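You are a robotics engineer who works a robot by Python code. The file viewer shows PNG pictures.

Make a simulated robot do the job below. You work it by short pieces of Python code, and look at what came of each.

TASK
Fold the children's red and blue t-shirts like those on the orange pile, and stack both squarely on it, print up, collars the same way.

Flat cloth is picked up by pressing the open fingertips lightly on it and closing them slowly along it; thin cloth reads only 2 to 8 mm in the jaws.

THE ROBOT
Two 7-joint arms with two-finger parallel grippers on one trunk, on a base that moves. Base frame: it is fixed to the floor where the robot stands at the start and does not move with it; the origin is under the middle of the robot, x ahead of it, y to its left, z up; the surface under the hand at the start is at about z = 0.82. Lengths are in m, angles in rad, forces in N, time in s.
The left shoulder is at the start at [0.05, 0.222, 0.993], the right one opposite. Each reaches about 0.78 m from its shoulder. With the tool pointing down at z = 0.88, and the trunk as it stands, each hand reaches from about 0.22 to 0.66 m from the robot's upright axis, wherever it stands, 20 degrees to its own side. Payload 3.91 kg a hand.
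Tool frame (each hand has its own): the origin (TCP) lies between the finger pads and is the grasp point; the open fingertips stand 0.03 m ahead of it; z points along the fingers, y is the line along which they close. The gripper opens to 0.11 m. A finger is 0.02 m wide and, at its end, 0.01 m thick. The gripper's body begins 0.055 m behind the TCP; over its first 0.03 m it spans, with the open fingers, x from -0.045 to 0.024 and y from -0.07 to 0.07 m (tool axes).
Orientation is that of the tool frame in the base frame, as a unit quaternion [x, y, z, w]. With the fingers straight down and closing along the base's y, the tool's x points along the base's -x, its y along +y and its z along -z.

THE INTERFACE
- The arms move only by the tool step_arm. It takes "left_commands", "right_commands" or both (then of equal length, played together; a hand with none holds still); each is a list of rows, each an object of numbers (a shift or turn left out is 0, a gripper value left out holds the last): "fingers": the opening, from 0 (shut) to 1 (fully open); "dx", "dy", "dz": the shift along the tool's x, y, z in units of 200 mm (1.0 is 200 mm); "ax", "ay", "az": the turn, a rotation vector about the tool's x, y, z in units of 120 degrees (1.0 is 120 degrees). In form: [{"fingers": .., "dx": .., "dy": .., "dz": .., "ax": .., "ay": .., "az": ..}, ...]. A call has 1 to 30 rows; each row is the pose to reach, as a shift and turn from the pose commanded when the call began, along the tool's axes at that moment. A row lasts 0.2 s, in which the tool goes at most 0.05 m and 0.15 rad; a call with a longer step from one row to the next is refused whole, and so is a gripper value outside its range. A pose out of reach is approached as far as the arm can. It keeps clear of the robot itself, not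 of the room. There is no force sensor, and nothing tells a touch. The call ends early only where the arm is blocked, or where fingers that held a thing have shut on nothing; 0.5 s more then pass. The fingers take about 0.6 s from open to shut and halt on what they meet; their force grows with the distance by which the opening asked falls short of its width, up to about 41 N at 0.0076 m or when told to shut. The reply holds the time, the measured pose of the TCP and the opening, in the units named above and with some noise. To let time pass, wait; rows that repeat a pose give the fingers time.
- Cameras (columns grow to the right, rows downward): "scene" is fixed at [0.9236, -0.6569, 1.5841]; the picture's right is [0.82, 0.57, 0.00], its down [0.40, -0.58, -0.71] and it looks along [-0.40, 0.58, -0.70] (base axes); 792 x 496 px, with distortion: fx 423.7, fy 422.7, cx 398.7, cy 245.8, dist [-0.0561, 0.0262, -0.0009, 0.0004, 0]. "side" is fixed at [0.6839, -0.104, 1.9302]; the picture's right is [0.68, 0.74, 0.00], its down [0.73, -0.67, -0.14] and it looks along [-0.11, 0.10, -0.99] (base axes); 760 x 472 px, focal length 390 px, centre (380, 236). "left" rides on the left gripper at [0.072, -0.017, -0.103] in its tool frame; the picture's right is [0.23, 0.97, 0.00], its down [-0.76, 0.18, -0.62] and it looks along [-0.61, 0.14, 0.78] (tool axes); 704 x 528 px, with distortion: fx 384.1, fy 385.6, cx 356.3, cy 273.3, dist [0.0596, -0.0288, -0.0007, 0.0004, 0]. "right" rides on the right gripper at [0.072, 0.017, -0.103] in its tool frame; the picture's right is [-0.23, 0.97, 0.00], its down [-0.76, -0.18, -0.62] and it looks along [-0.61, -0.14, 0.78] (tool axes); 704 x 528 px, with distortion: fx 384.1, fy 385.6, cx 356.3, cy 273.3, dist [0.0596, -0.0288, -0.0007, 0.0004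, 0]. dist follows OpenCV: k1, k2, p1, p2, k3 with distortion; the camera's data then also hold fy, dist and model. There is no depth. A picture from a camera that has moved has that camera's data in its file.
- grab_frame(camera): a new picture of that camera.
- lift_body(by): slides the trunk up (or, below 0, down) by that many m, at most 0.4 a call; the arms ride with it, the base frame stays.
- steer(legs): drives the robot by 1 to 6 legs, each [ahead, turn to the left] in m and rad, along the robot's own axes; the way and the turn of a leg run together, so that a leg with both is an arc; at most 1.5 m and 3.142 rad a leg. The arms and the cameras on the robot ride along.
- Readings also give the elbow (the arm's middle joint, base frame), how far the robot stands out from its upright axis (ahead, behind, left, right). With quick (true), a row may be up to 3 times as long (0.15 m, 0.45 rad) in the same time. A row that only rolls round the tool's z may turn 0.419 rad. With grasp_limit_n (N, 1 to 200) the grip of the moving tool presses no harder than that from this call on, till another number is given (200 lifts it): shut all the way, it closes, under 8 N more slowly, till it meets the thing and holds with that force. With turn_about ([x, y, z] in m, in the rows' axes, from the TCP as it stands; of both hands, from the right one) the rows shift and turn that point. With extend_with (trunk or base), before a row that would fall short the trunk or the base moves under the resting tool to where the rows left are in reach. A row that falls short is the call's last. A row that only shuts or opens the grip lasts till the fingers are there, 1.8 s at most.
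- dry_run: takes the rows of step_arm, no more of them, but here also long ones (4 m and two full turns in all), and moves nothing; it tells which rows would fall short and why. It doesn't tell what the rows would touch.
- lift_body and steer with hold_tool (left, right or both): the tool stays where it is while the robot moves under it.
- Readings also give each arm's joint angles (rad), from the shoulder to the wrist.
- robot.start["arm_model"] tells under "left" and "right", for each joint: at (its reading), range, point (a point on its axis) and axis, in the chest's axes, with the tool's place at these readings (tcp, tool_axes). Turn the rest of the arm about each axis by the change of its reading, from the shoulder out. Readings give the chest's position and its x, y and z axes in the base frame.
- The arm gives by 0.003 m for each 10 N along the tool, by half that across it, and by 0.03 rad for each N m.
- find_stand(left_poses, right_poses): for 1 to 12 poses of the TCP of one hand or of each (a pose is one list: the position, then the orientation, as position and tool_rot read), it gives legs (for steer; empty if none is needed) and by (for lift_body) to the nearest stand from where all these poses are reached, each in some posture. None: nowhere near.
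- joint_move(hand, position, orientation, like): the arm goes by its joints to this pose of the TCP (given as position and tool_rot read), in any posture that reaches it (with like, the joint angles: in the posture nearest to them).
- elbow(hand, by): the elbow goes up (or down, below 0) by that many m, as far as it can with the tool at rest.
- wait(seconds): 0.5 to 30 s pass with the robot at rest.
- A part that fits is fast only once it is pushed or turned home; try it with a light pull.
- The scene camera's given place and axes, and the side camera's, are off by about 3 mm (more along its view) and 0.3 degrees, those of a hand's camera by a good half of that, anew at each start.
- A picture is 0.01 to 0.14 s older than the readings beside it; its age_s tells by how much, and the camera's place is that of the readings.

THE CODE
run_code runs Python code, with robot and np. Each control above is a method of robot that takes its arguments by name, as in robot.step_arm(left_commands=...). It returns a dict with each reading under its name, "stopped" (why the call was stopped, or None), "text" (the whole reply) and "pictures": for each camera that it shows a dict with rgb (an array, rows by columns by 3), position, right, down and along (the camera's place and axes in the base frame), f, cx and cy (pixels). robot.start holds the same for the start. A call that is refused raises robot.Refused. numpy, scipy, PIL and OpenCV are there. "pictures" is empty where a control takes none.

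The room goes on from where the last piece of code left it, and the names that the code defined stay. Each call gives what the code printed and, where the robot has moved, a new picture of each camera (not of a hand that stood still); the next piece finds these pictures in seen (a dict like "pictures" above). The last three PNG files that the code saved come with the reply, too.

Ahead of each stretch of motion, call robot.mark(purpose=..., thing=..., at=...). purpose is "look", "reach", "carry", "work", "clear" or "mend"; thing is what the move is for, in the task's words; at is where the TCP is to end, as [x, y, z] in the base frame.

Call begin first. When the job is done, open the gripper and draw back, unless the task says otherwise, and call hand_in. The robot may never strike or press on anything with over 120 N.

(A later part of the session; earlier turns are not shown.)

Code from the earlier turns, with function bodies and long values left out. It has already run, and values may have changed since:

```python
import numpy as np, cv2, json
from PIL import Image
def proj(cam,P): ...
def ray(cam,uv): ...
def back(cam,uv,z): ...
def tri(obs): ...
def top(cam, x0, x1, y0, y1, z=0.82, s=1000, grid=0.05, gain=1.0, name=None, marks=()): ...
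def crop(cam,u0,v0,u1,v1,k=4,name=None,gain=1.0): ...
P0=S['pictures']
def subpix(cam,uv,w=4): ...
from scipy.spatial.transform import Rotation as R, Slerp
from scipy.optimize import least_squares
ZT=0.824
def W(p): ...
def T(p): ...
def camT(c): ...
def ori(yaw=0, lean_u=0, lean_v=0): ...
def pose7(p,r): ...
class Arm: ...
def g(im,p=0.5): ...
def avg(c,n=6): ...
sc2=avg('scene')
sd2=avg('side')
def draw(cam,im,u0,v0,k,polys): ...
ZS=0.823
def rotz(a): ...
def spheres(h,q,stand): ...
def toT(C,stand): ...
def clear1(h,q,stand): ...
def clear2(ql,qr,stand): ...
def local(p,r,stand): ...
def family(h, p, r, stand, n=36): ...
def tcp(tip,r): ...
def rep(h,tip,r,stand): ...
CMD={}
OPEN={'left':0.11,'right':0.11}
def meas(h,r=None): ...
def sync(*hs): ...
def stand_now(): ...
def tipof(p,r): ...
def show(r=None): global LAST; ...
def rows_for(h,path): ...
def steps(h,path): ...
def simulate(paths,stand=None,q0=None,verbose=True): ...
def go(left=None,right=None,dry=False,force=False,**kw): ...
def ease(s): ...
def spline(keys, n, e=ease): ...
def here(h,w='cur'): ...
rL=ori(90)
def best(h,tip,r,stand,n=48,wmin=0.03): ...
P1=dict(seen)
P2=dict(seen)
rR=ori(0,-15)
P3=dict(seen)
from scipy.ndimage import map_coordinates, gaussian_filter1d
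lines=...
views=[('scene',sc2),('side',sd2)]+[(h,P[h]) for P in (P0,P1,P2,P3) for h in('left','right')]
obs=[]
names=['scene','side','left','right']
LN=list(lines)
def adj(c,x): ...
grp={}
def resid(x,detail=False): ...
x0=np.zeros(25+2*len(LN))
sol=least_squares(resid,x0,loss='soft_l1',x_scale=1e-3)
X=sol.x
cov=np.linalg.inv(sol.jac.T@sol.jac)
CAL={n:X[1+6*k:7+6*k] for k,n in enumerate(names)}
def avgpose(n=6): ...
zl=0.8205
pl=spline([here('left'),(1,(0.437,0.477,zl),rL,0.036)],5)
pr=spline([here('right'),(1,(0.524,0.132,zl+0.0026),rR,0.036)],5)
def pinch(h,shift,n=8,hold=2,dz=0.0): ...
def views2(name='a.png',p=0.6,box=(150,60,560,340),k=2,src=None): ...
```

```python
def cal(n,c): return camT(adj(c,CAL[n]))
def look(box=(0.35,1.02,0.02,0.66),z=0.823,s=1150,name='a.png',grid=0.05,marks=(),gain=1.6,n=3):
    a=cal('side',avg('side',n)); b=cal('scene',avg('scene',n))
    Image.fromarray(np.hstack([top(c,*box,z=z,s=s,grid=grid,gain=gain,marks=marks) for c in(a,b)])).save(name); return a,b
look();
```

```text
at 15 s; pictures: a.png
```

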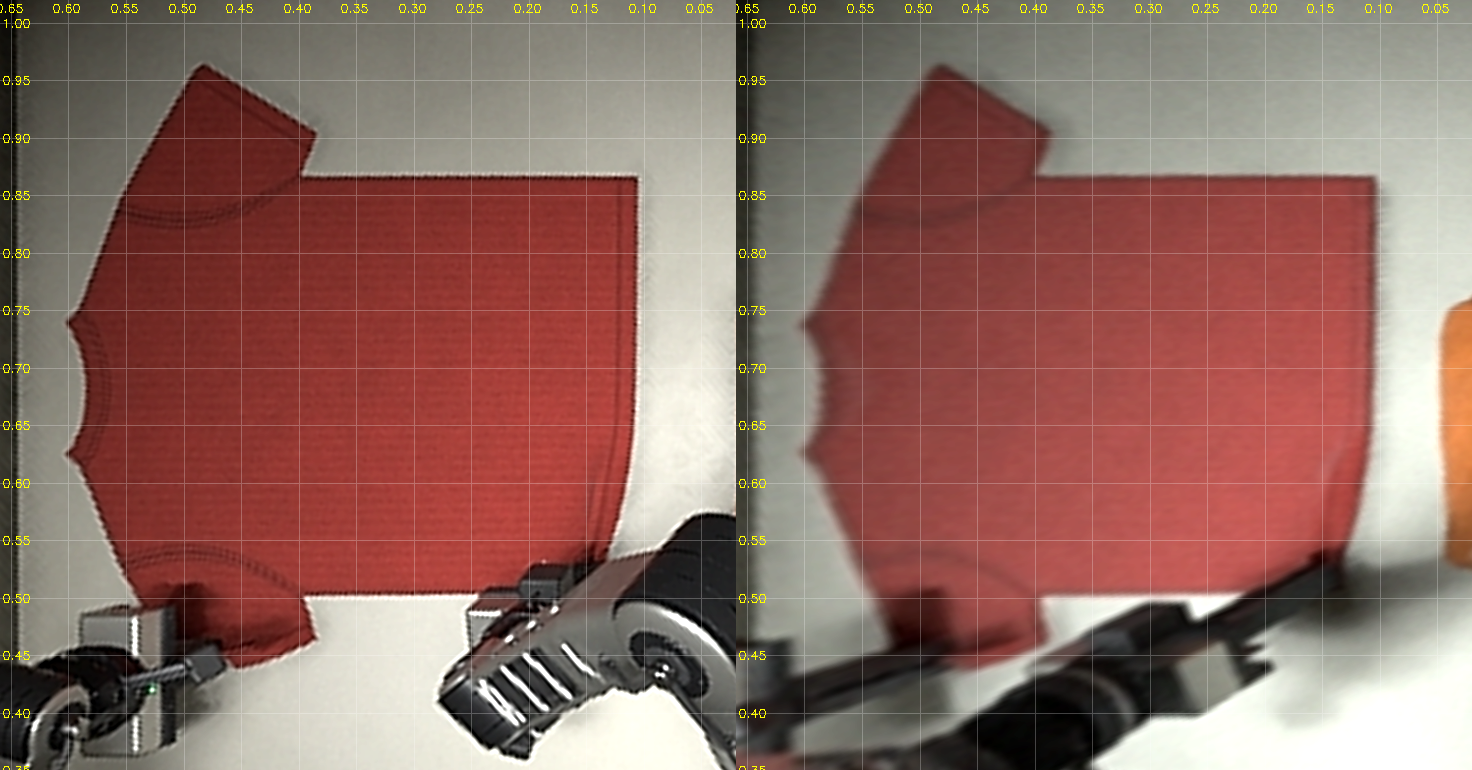

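```python
robot.mark(purpose='work',thing='red t-shirt, fold the near side in',at=W((0.715,0.477,0.86)).tolist())
def arc(h,uf,rad,H,a0,a1,v0,v1,r0,r1,n,z0=0.823,sgn=1,z1=None):
    # fingertip on a half ellipse over the fold line uf; sgn +1: from the near side
    sl=Slerp([0,1],R.concatenate([r0,r1])); out=[]
    for i in range(1,n+1):
        s=ease(i/n); a=np.radians(a0+(a1-a0)*s); r=sl(min(s,1))
        z=z0+H*np.sin(a)+(0 if z1 is None else (z1-z0)*s)
        out.append((tcp((uf-sgn*rad*np.cos(a),v0+(v1-v0)*s,z),r),r,0.0))
    return out
pl=arc('left',0.584,0.131,0.118,0,85,0.477,0.477,rL,ori(90,3),10)
pr=arc('right',0.582,0.058,0.052,0,85,0.148,0.146,rR,ori(0,8),10,z0=0.8245)
r=go(pl,pr)
```

```text
left 10 rows, max step [0.023 0.006]
   right 10 rows, max step [0.011 0.05 ]
   dry: every row is in reach
t 17.8 stand [ 0.168  0.031 28.504  1.08 ]
  left tip [0.5728 0.4776 0.9403] err mm [ 0.3  0.6 -0.2] rot err [-0.   0.   0.2] w 0.0046 elb [0.297 0.462 1.167] q [ 1.92  0.39 -2.    0.97 -1.14  1.57 -1.56] clr [0.134 0.194 0.129]
  right tip [0.577  0.1461 0.8762] err mm [ 0.1  0.2 -0.1] rot err [-0.   0.1  0.1] w 0.0048 elb [ 0.593 -0.124  1.193] q [ 2.04  0.46 -2.13  1.74 -1.04  1.2  -1.61] clr [0.435 0.128 0.133]
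at 18 s; pictures: scene, right, left, side
```

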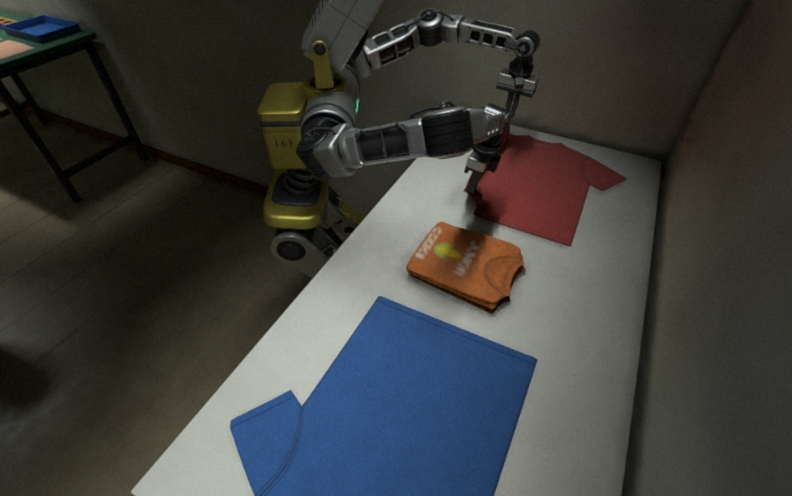

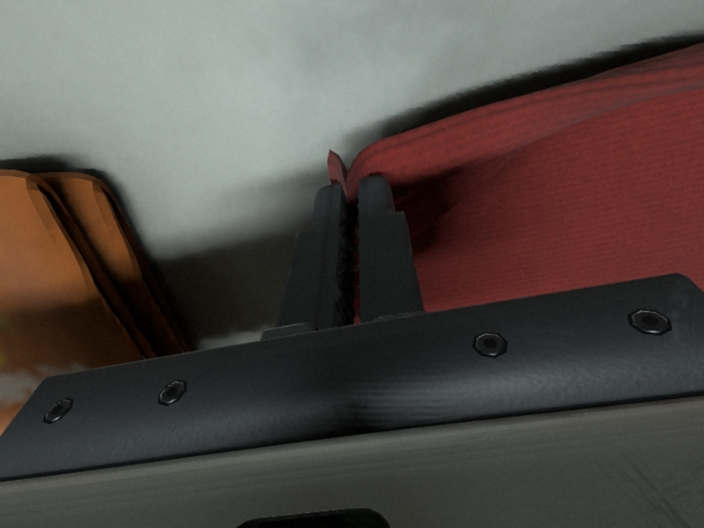

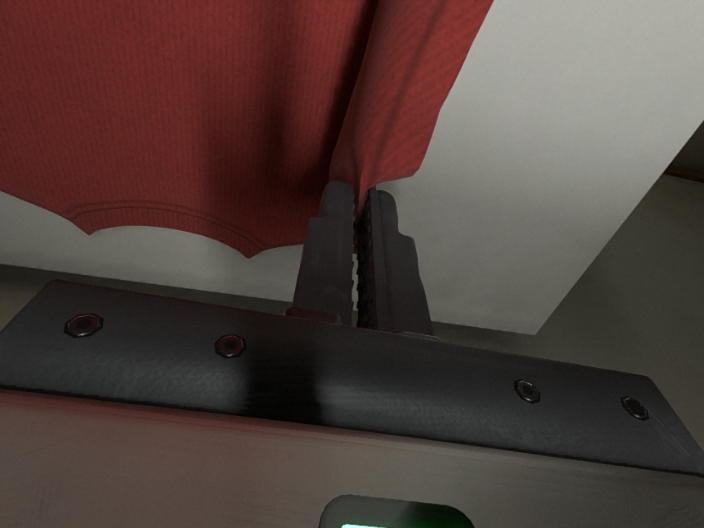

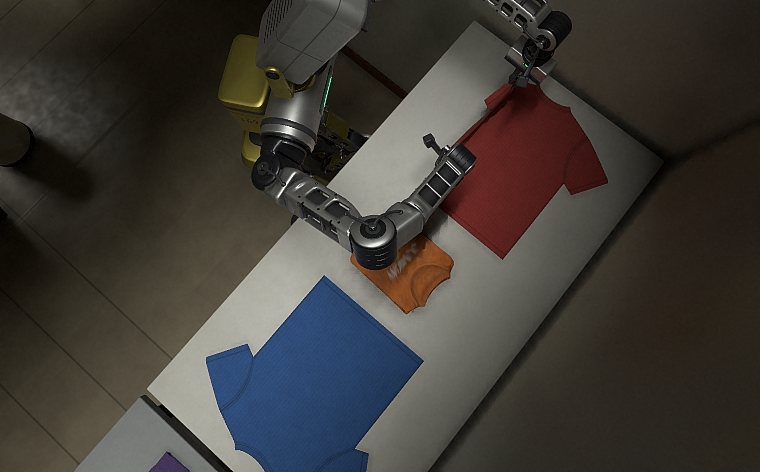

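```python
r=robot.steer(legs=[[0.085,float(np.radians(-22.5))]],hold_tool='both'); show(r); print(r['stands out'])
```

```text
STOPPED: stopped in leg 1: the robot was blocked (the scanner: something stands in the base's way); the commanded pose is now the measured one
t 21.8 stand [ 0.19   0.042 21.833  1.08 ]
  left tip [0.5712 0.4783 0.9401] err mm [-1.5  1.3 -0.4] rot err [ 0.1 -0.2 -0. ] w 0.0046 elb [0.297 0.509 1.18 ] q [ 2.03  0.67 -2.07  1.34 -1.17  1.52 -1.4 ] clr [0.095 0.193 0.142]
  right tip [0.5757 0.1472 0.876 ] err mm [-1.2  1.3 -0.3] rot err [-0.2  0.1  0. ] w 0.0048 elb [ 0.592 -0.122  1.196] q [ 2.02  0.33 -2.09  1.72 -1.02  1.18 -1.61] clr [0.433 0.128 0.126]
[0.58, 0.29, 0.47, 0.37]
at 22 s; pictures: scene, side
```

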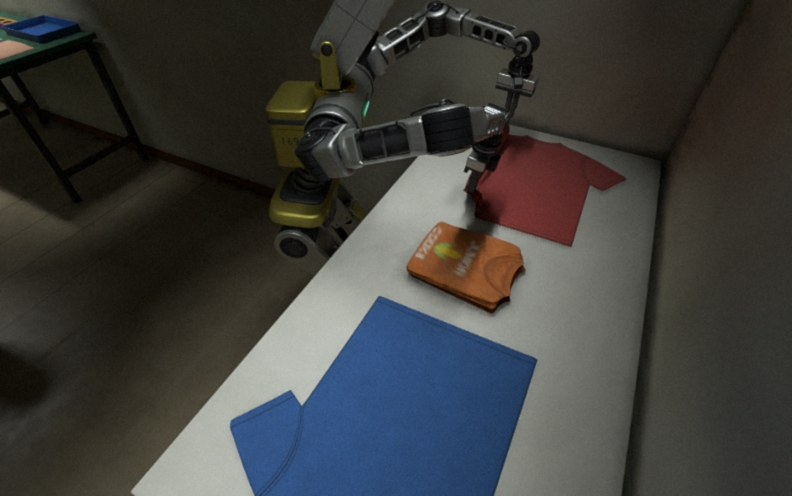

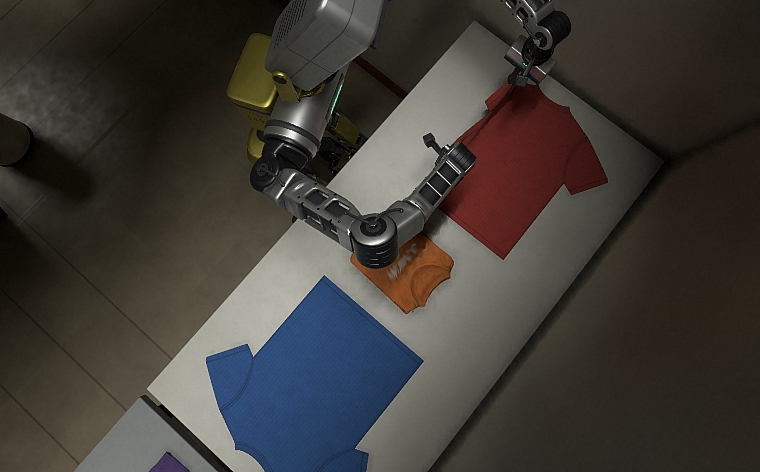

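```python
sync(); CMD['left']=(CMD['left'][0],ori(90,3)); CMD['right']=(CMD['right'][0],ori(0,8))
def after(legs,st=None):
    u,v,hd,z=st or stand_now(); hd=np.radians(hd)
    for d,a in legs:
        c=d*(np.sinc(a/2/np.pi)); u+=c*np.cos(hd+a/2); v+=c*np.sin(hd+a/2); hd+=a
    return round(u,3),round(v,3),round(np.degrees(hd),1)
def fs(L=(),Rr=()):
    kw={}
    if L: kw['left_poses']=[pose7(tcp(t,r),r) for t,r in L]
    if Rr: kw['right_poses']=[pose7(tcp(t,r),r) for t,r in Rr]
    d=robot.find_stand(**kw)
    return None if d['legs'] is None else (after(d['legs']),round(stand_now()[3]+d['by'],3))
for u in (0.70,0.74,0.78,0.81,0.84,0.87,0.9):
    print(u,fs([((u,0.27,ZS),ori())],[((u,-0.17,ZS),ori())]), fs([((u,0.27,ZS+0.2),ori())],[((u,-0.17,ZS+0.2),ori())]))
print(fs([((0.94,0.47,ZS),ori(180,-40))],[((0.857,0.135,ZS),ori(0,-30))]))
a=g(crop(avg('scene'),240,150,400,300,5)); b=g(crop(avg('side'),210,60,390,210,5)); Image.fromarray(np.hstack([a,b])).save('a.png')
```

```text
0.7 ((np.float64(0.19), np.float64(0.042), np.float64(6.8)), np.float64(1.08)) ((np.float64(0.19), np.float64(0.042), np.float64(6.8)), np.float64(1.18))
0.74 ((np.float64(0.19), np.float64(0.042), np.float64(6.8)), np.float64(1.08)) ((np.float64(0.19), np.float64(0.042), np.float64(6.8)), np.float64(1.18))
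0.78 None None
0.81 None None
0.84 None None
0.87 None None
0.9 None None
None
at 22 s; pictures: scene, side, a.png
```

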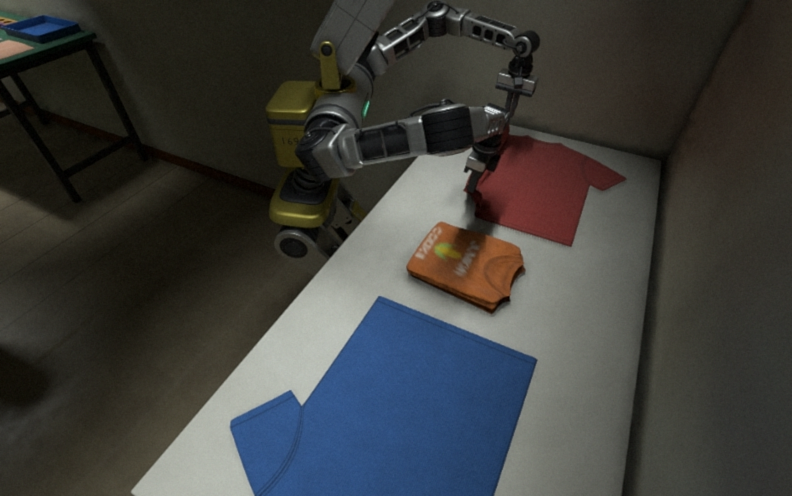

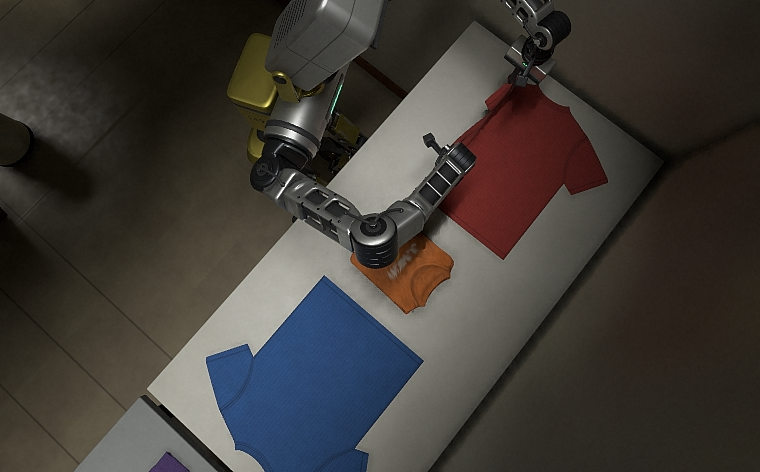

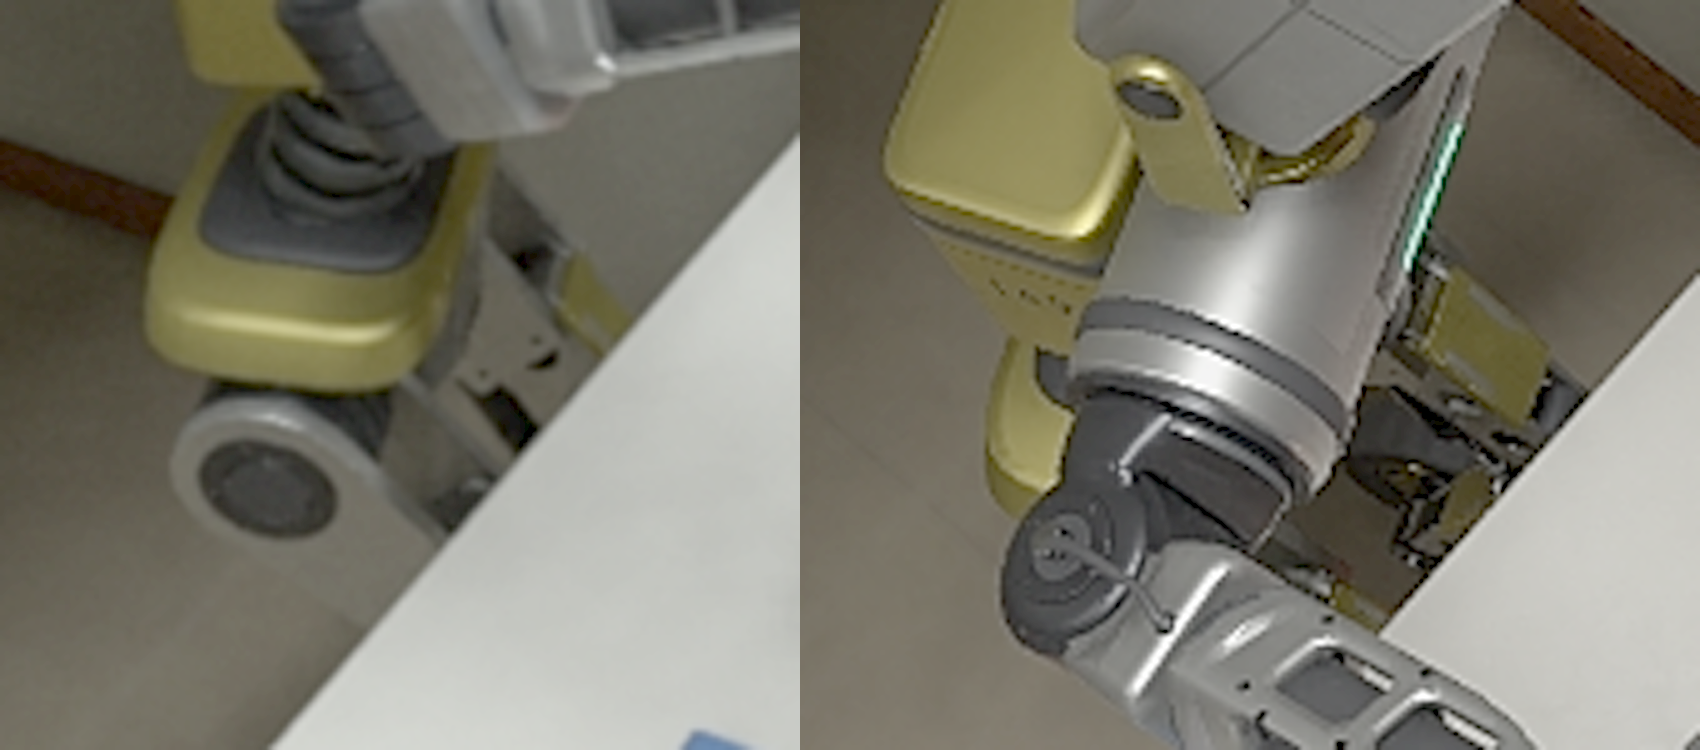

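```python
st=stand_now(); c=cal('scene',seen['scene'])
def onside(c,uv,y,st):
    M=rotz(-np.radians(st[2])); o=M@(c['position']-[st[0],st[1],0]); d=ray(c,[uv])[0]@M.T; p=o+d*(y-o[1])/d[1]
    return p.round(3), (M.T@p+[st[0],st[1],0]).round(3)
for nm,uv in (('hip front',(323,218)),('hip rear',(270,216)),('hip joint',(293.5,247.5)),('thigh top',(328,256))):
    for y in (-0.15,-0.18): print(nm,y,*onside(c,uv,y,st))
def lean(yaw,deg,az):
    # hand leans by deg toward the azimuth az (table frame, deg)
    return ori(yaw,deg*np.cos(np.radians(az)),deg*np.sin(np.radians(az)))
for u in (0.19,0.22):
  for hd in (-6,0,6):
    for z in (1.0,1.08):
        s_=(u,0.042,hd,z)
        out=[]
        for h,t,az,yaw in (('left',(0.94,0.47,ZS),195,195),('right',(0.857,0.135,ZS),200,200)):
            out.append(next((d for d in range(10,60,3) if best(h,t,lean(yaw,d,az),s_,12)[0]>0.1 and best(h,t,lean(yaw,d,az),s_,12)[2][3]>0.55),None))
        print(s_,out)
```

```text
hip front -0.15 [ 0.001 -0.15   0.83 ] [ 0.247 -0.097  0.83 ]
hip front -0.18 [ 0.011 -0.18   0.857] [ 0.267 -0.121  0.857]
hip rear -0.15 [-0.149 -0.15   0.826] [ 0.108 -0.153  0.826]
hip rear -0.18 [-0.133 -0.18   0.853] [ 0.133 -0.175  0.853]
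hip joint -0.15 [-0.104 -0.15   0.707] [ 0.149 -0.136  0.707]
hip joint -0.18 [-0.09  -0.18   0.739] [ 0.173 -0.159  0.739]
thigh top -0.15 [-0.004 -0.15   0.681] [ 0.242 -0.099  0.681]
thigh top -0.18 [ 0.007 -0.18   0.713] [ 0.263 -0.123  0.713]
(0.19, 0.042, -6, 1.0) [40, 43]
(0.19, 0.042, -6, 1.08) [43, 46]
(0.19, 0.042, 0, 1.0) [46, 34]
(0.19, 0.042, 0, 1.08) [52, 37]
(0.19, 0.042, 6, 1.0) [55, 28]
(0.19, 0.042, 6, 1.08) [None, 28]
(0.22, 0.042, -6, 1.0) [31, 34]
(0.22, 0.042, -6, 1.08) [31, 37]
(0.22, 0.042, 0, 1.0) [37, 28]
(0.22, 0.042, 0, 1.08) [37, 28]
(0.22, 0.042, 6, 1.0) [43, 19]
(0.22, 0.042, 6, 1.08) [46, 19]
at 22 s; pictures: none, as the robot has not moved
```

```python
r=robot.steer(legs=[[0.0,float(np.radians(-19.5))],[0.045,0.0]],hold_tool='both'); show(r); print(r['stands out'])
```

```text
t 26.5 stand [0.235 0.044 2.392 1.08 ]
  left tip [0.5713 0.4784 0.9399] err mm [ 0.   0.1 -0.2] rot err [ 0.  -0.2 -0. ] w 0.0046 elb [0.31  0.562 1.11 ] q [ 2.34  1.44 -2.14  1.87 -1.41  1.78 -1.2 ] clr [0.042 0.182 0.163]
  right tip [0.5753 0.147  0.8758] err mm [-0.3 -0.3 -0.2] rot err [-0.2  0.2 -0.3] w 0.0048 elb [ 0.569 -0.125  1.183] q [ 1.95 -0.07 -1.93  1.53 -1.    1.25 -1.69] clr [0.434 0.128 0.102]
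[0.42, 0.29, 0.58, 0.29]
at 27 s; pictures: scene, side
```

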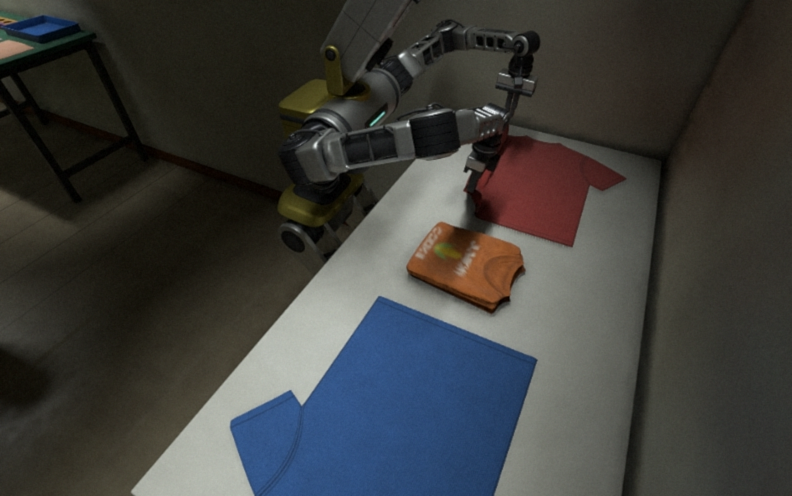

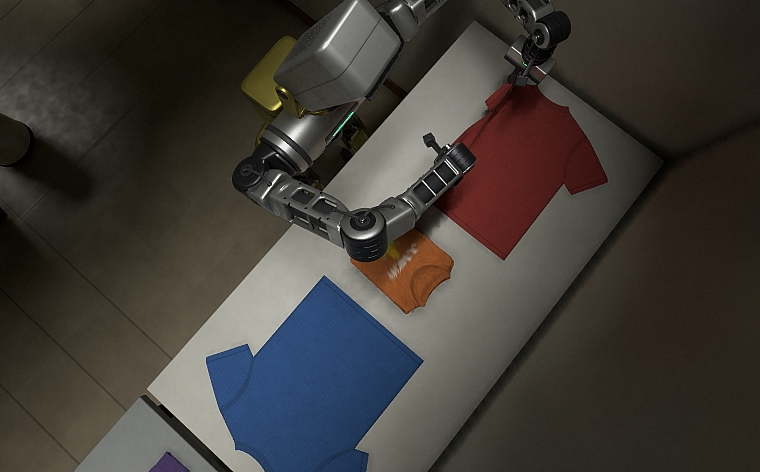

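```python
sync(); CMD['left']=(CMD['left'][0],ori(90,3)); CMD['right']=(CMD['right'][0],ori(0,8))
pl=arc('left',0.584,0.131,0.118,85,180,0.478,0.478,ori(90,3),ori(90,18),11,z1=0.832)
pr=arc('right',0.581,0.056,0.052,85,180,0.147,0.146,ori(0,8),ori(0,30),11,z0=0.8245,z1=0.836)
simulate({'left':pl,'right':pr}); r=go(pl,pr); views2(box=(50,0,650,340),k=1.4,name='b.png'); look();
```

```text
sim left {'-err': (-0.0, 10), 'margin': (0.249, 0, 6), 'wall': (0.045, 0), 'table': (0.068, 10), 'body': (0.144, 10)} [ 1.74  0.71 -2.18  0.84 -1.13  1.62 -1.58]
   sim right {'-err': (-0.0, 10), 'margin': (0.174, 10, 2), 'wall': (0.434, 0), 'table': (0.071, 10), 'body': (0.092, 10)} [ 1.61 -0.23 -1.93  0.76 -0.83  1.65 -2.19]
   sim both {'arms': (0.156, 10)} 
   left 11 rows, max step [0.024 0.03 ]
   right 11 rows, max step [0.011 0.044]
   dry: every row is in reach
t 29.1 stand [0.235 0.043 2.392 1.08 ]
  left tip [0.715  0.4777 0.8325] err mm [-0.3 -0.3  0.6] rot err [-0.1 -0.6  0.1] w 0.0044 elb [0.5   0.462 1.109] q [ 1.74  0.72 -2.16  0.86 -1.15  1.61 -1.56] clr [0.134 0.069 0.145]
  right tip [0.6369 0.1453 0.8367] err mm [-0.  -0.6  0.7] rot err [-0.3  0.1 -0.1] w 0.0048 elb [ 0.576 -0.079  1.083] q [ 1.61 -0.23 -1.92  0.76 -0.85  1.66 -2.18] clr [0.436 0.071 0.092]
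at 30 s; pictures: scene, right, left, side, b.png, a.png
```

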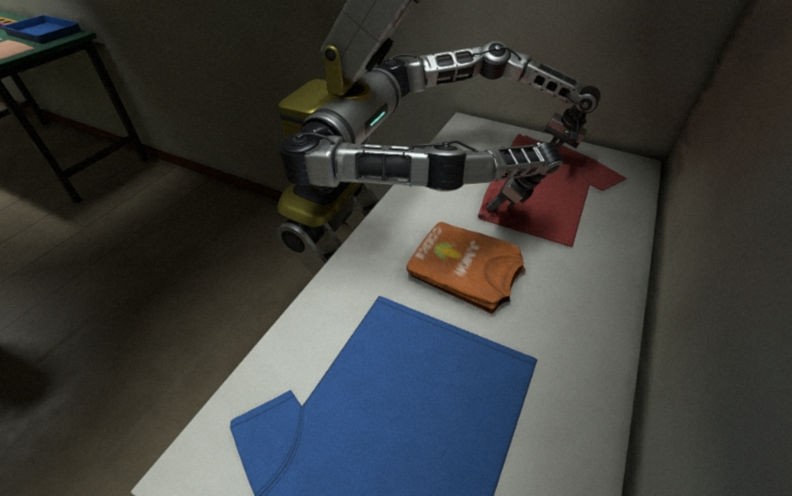

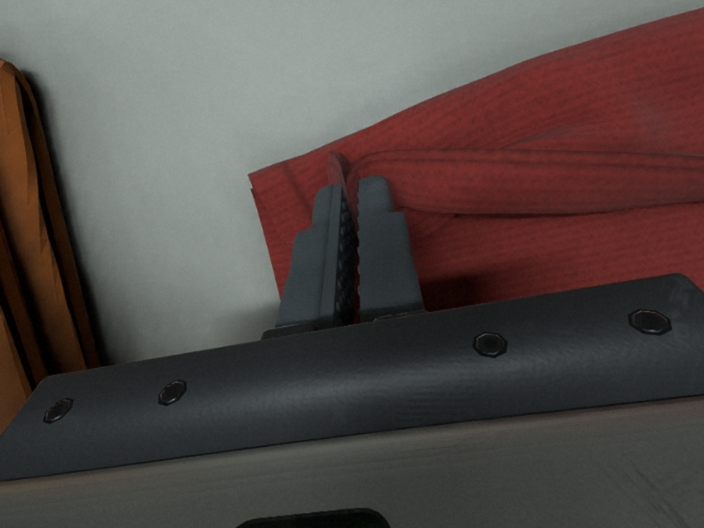

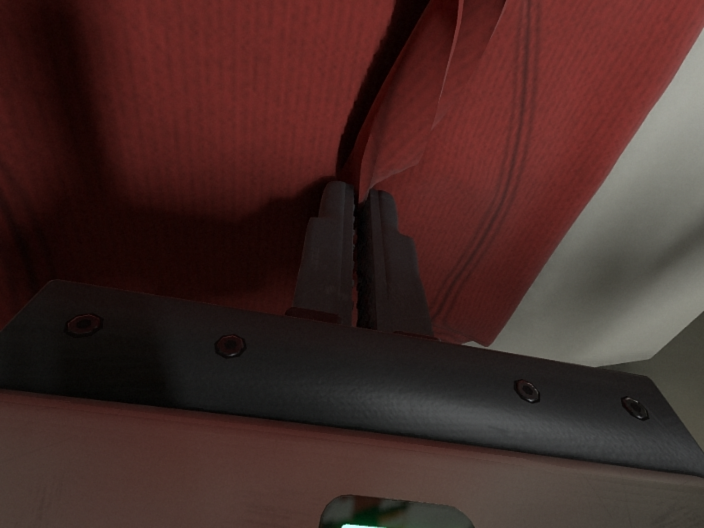

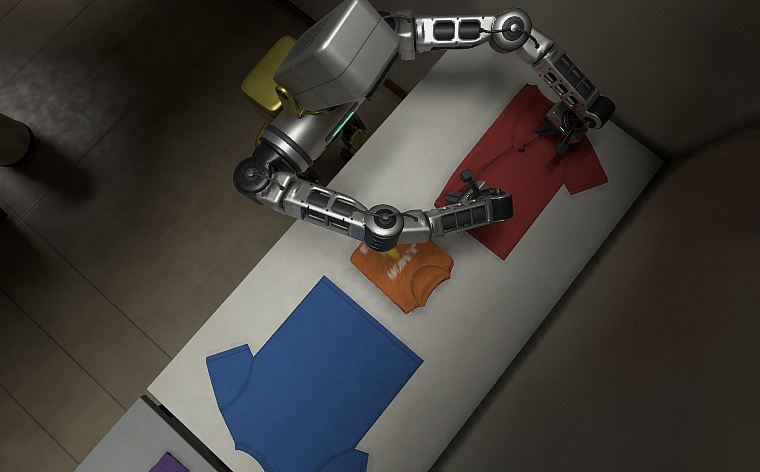

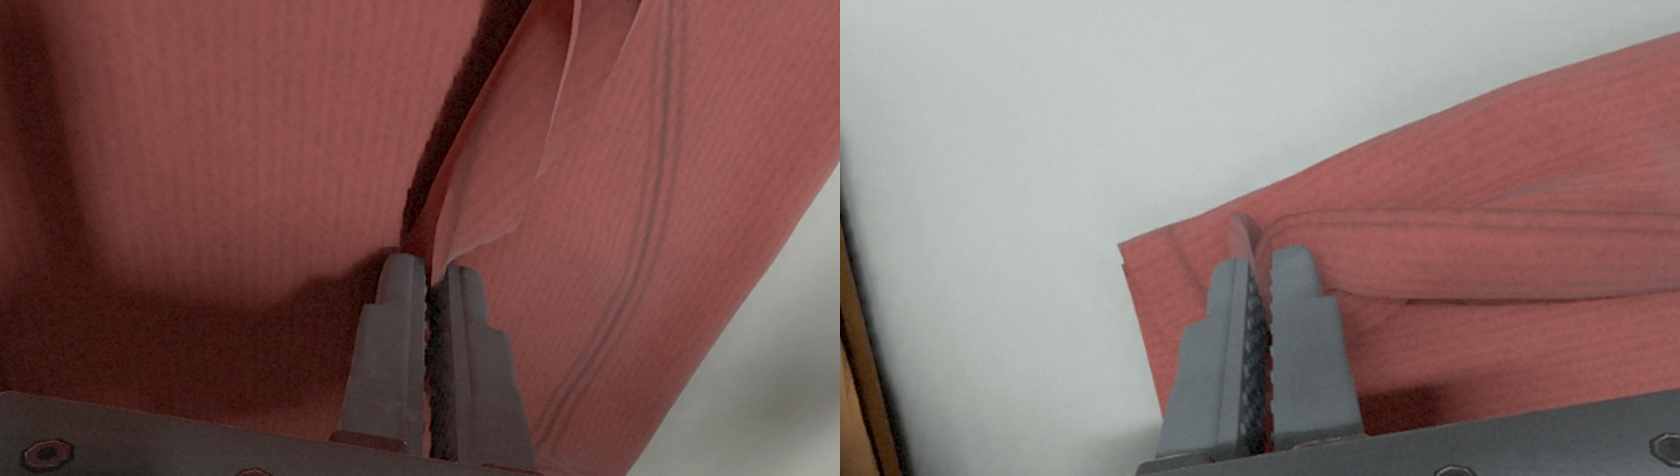

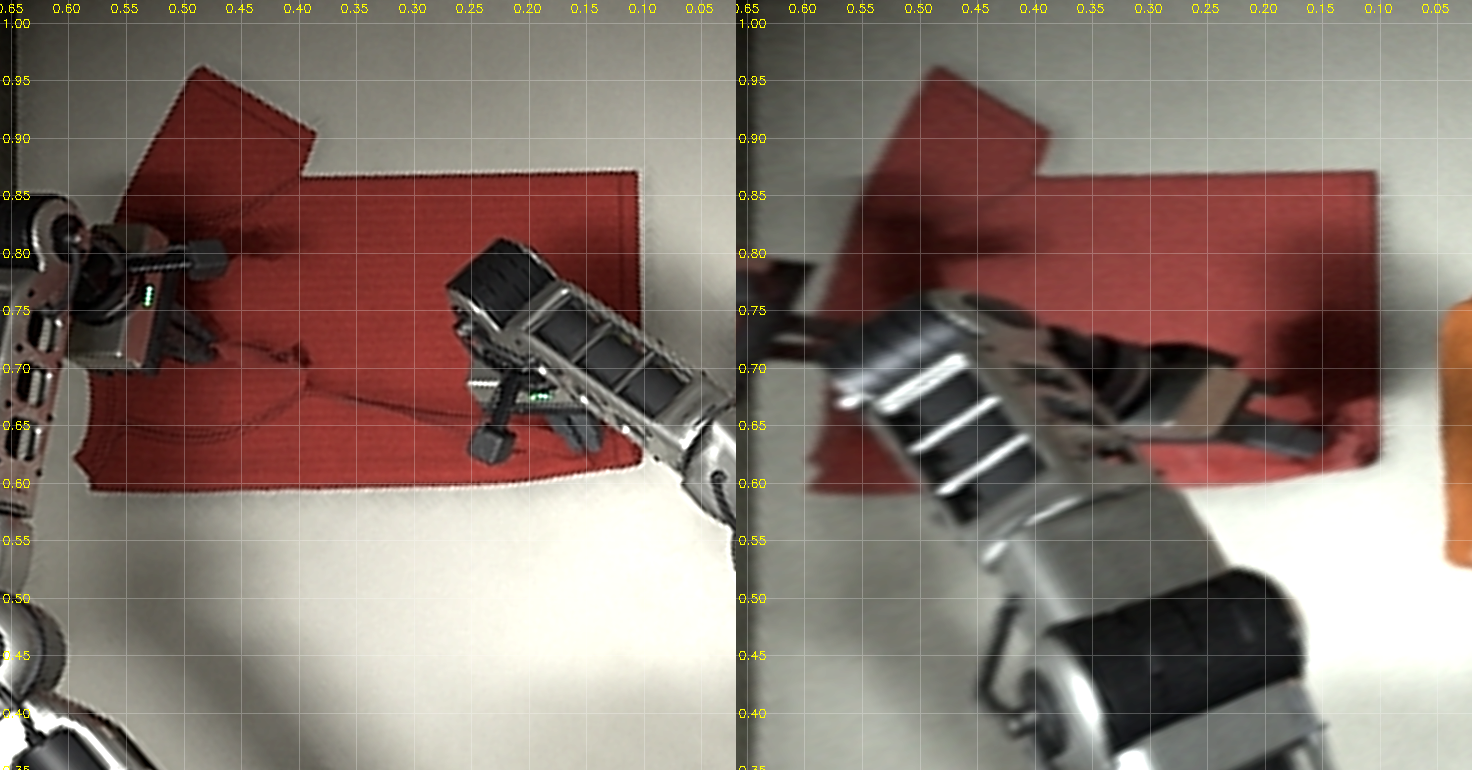

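```python
robot.mark(purpose='clear',thing='red t-shirt, near side',at=W(CMD['left'][0]+[0.012,0,0.003]).tolist())
pl=spline([here('left'),(1,(0.727,0.478,0.838),ori(90,15),0.036)],4)
pr=spline([here('right'),(1,(0.637,0.134,0.838),ori(0,30),0.036)],4)
r=go(pl,pr); views2(box=(50,0,650,340),k=1.4,name='b.png'); look();
```

```text
left 4 rows, max step [0.004 0.016]
   right 4 rows, max step [0.004 0.   ]
   dry: every row is in reach
t 31.2 stand [0.235 0.044 2.392 1.08 ]
  left tip [0.7274 0.4772 0.8388] err mm [ 0.3 -0.8  0.8] rot err [ 0.1 -0.1  0.2] w 0.0355 elb [0.502 0.459 1.111] q [ 1.75  0.71 -2.14  0.84 -1.16  1.59 -1.57] clr [0.135 0.08  0.144]
  right tip [0.6366 0.1337 0.8378] err mm [-0.3 -0.2 -0.2] rot err [-0.3  0.1 -0.1] w 0.0357 elb [ 0.581 -0.094  1.088] q [ 1.62 -0.18 -1.92  0.83 -0.85  1.64 -2.16] clr [0.447 0.072 0.096]
at 31 s; pictures: scene, right, left, side, b.png, a.png
```

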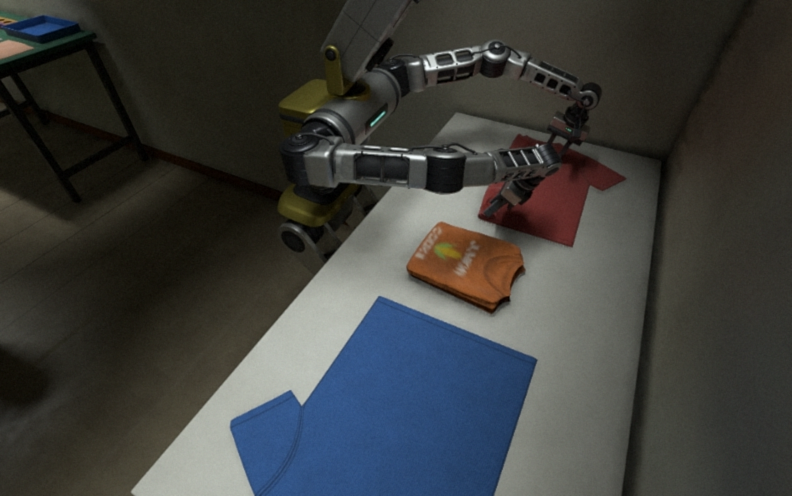

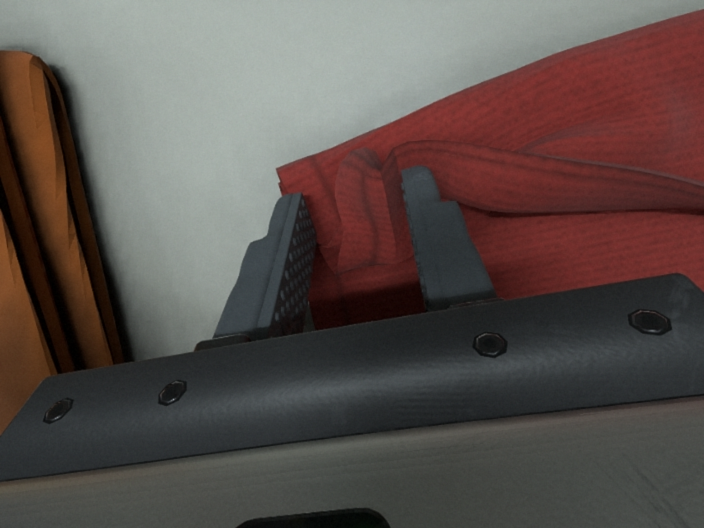

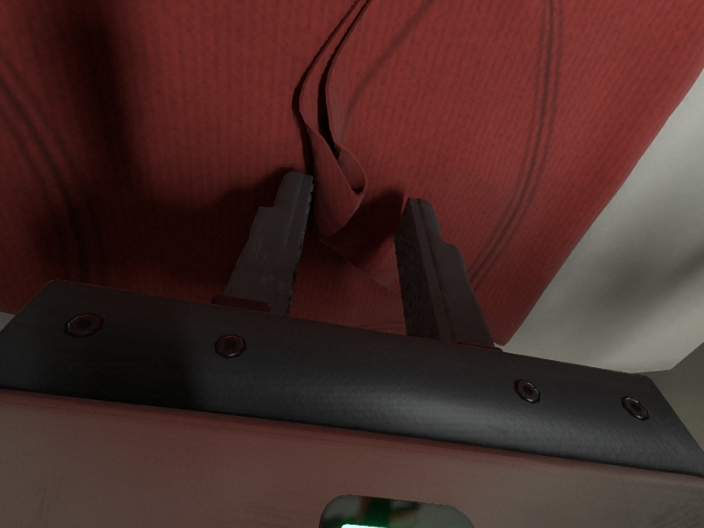

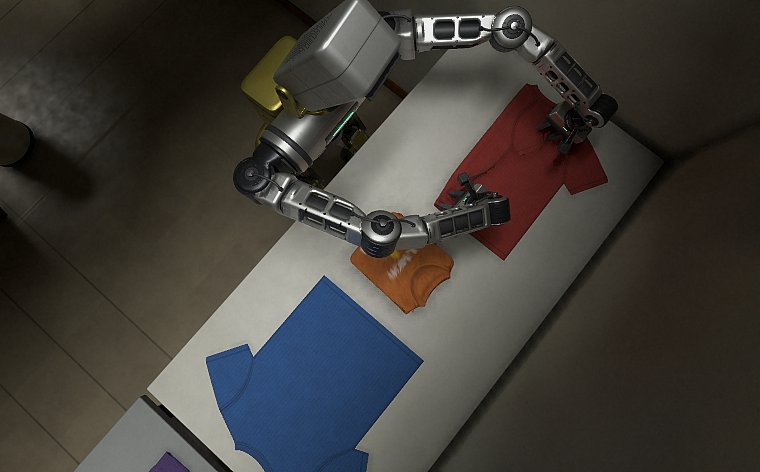

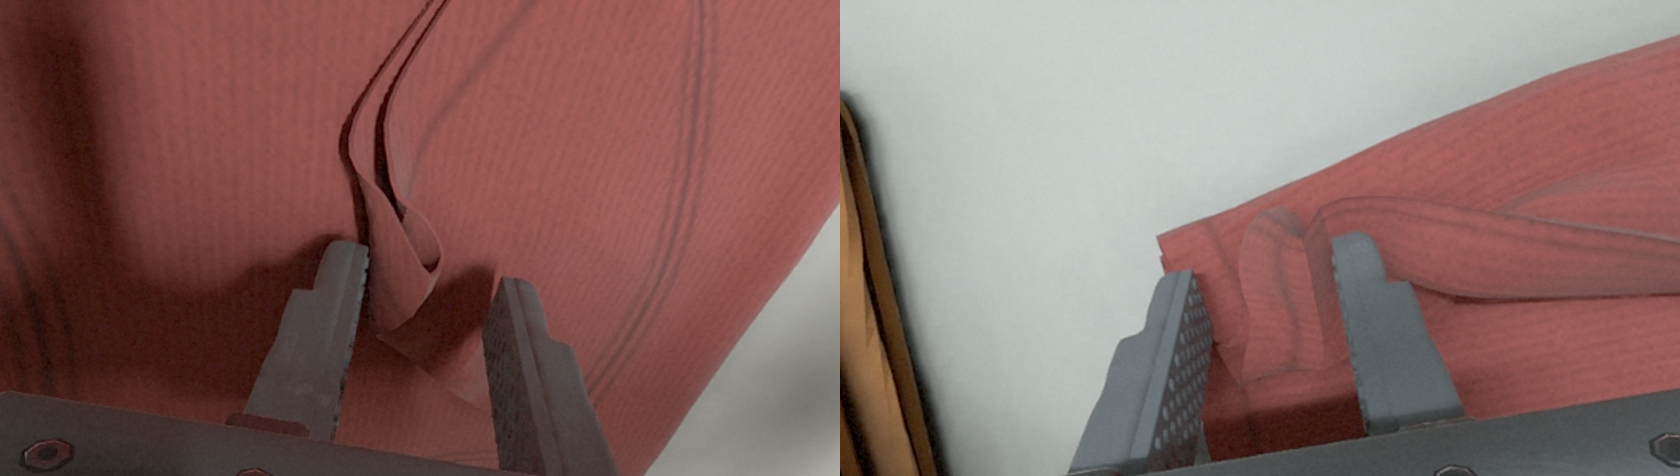

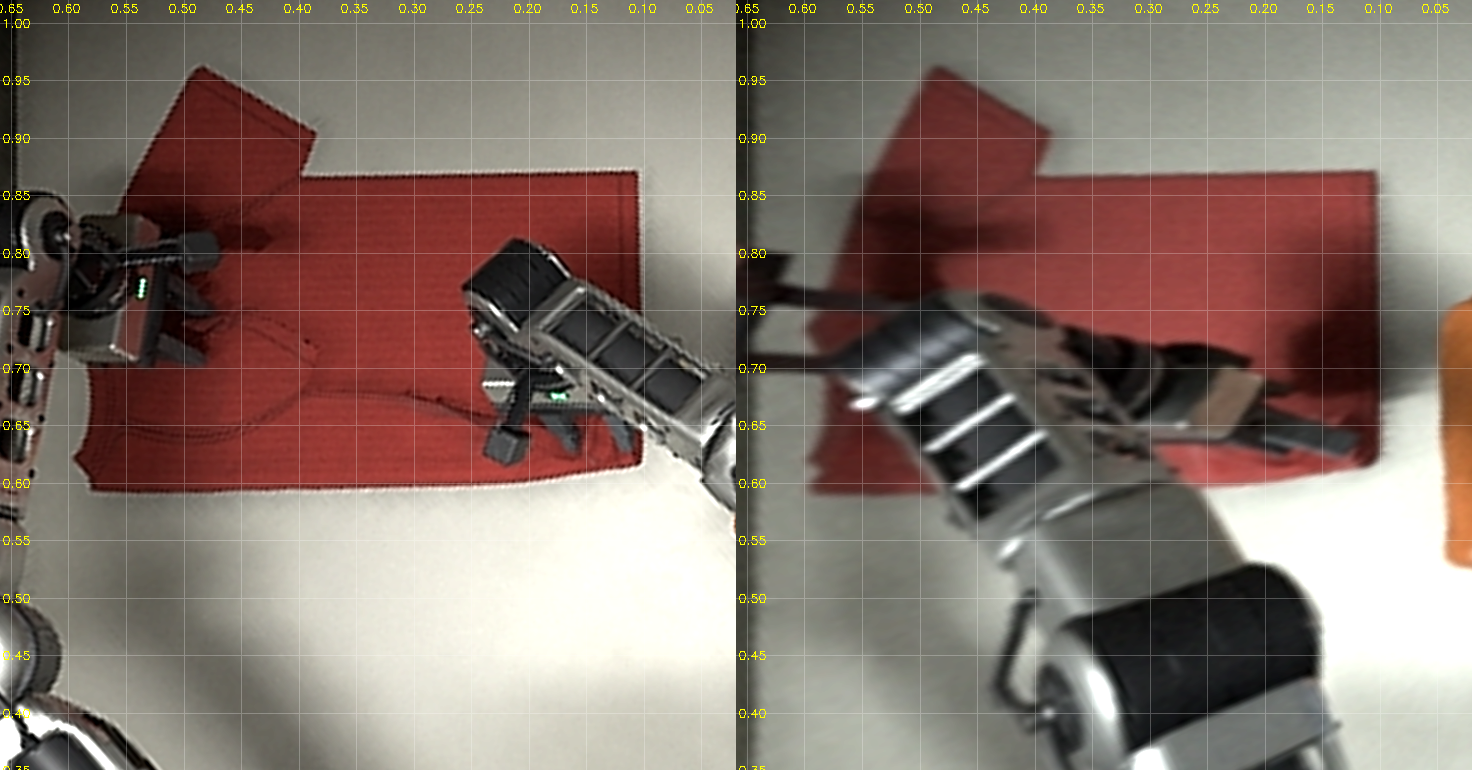

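```python
robot.mark(purpose='reach',thing='red t-shirt, far sleeve and hem corner',at=W((0.91,0.445,0.845)).tolist())
pl=spline([here('left'),(0.5,(0.742,0.478,0.868),ori(100,8),0.036),(1,(0.775,0.474,0.895),ori(115,-3),0.036)],6)
pr=spline([here('right'),(0.5,(0.66,0.134,0.868),ori(-3,16),0.036),(1,(0.70,0.134,0.895),ori(-12,2),0.036)],6)
r=go(pl,pr); views2(box=(50,0,650,340),k=1.4,name='b.png'); look();
```

```text
left 6 rows, max step [0.014 0.132]
   right 6 rows, max step [0.016 0.118]
   dry: every row is in reach
t 33.1 stand [0.235 0.044 2.392 1.08 ]
  left tip [0.7754 0.4733 0.8957] err mm [ 0.4 -0.8  0.7] rot err [ 0.1 -0.1  0.2] w 0.0355 elb [0.476 0.479 1.143] q [ 1.91  0.8  -2.12  1.02 -1.22  1.4  -1.04] clr [0.125 0.149 0.148]
  right tip [0.6998 0.1332 0.8952] err mm [-0.2 -0.6  0.2] rot err [-0.2  0.  -0.4] w 0.0357 elb [ 0.571 -0.114  1.171] q [ 1.91 -0.11 -1.99  1.11 -1.02  1.36 -1.8 ] clr [0.45  0.148 0.1  ]
at 33 s; pictures: scene, right, left, side, b.png, a.png
```

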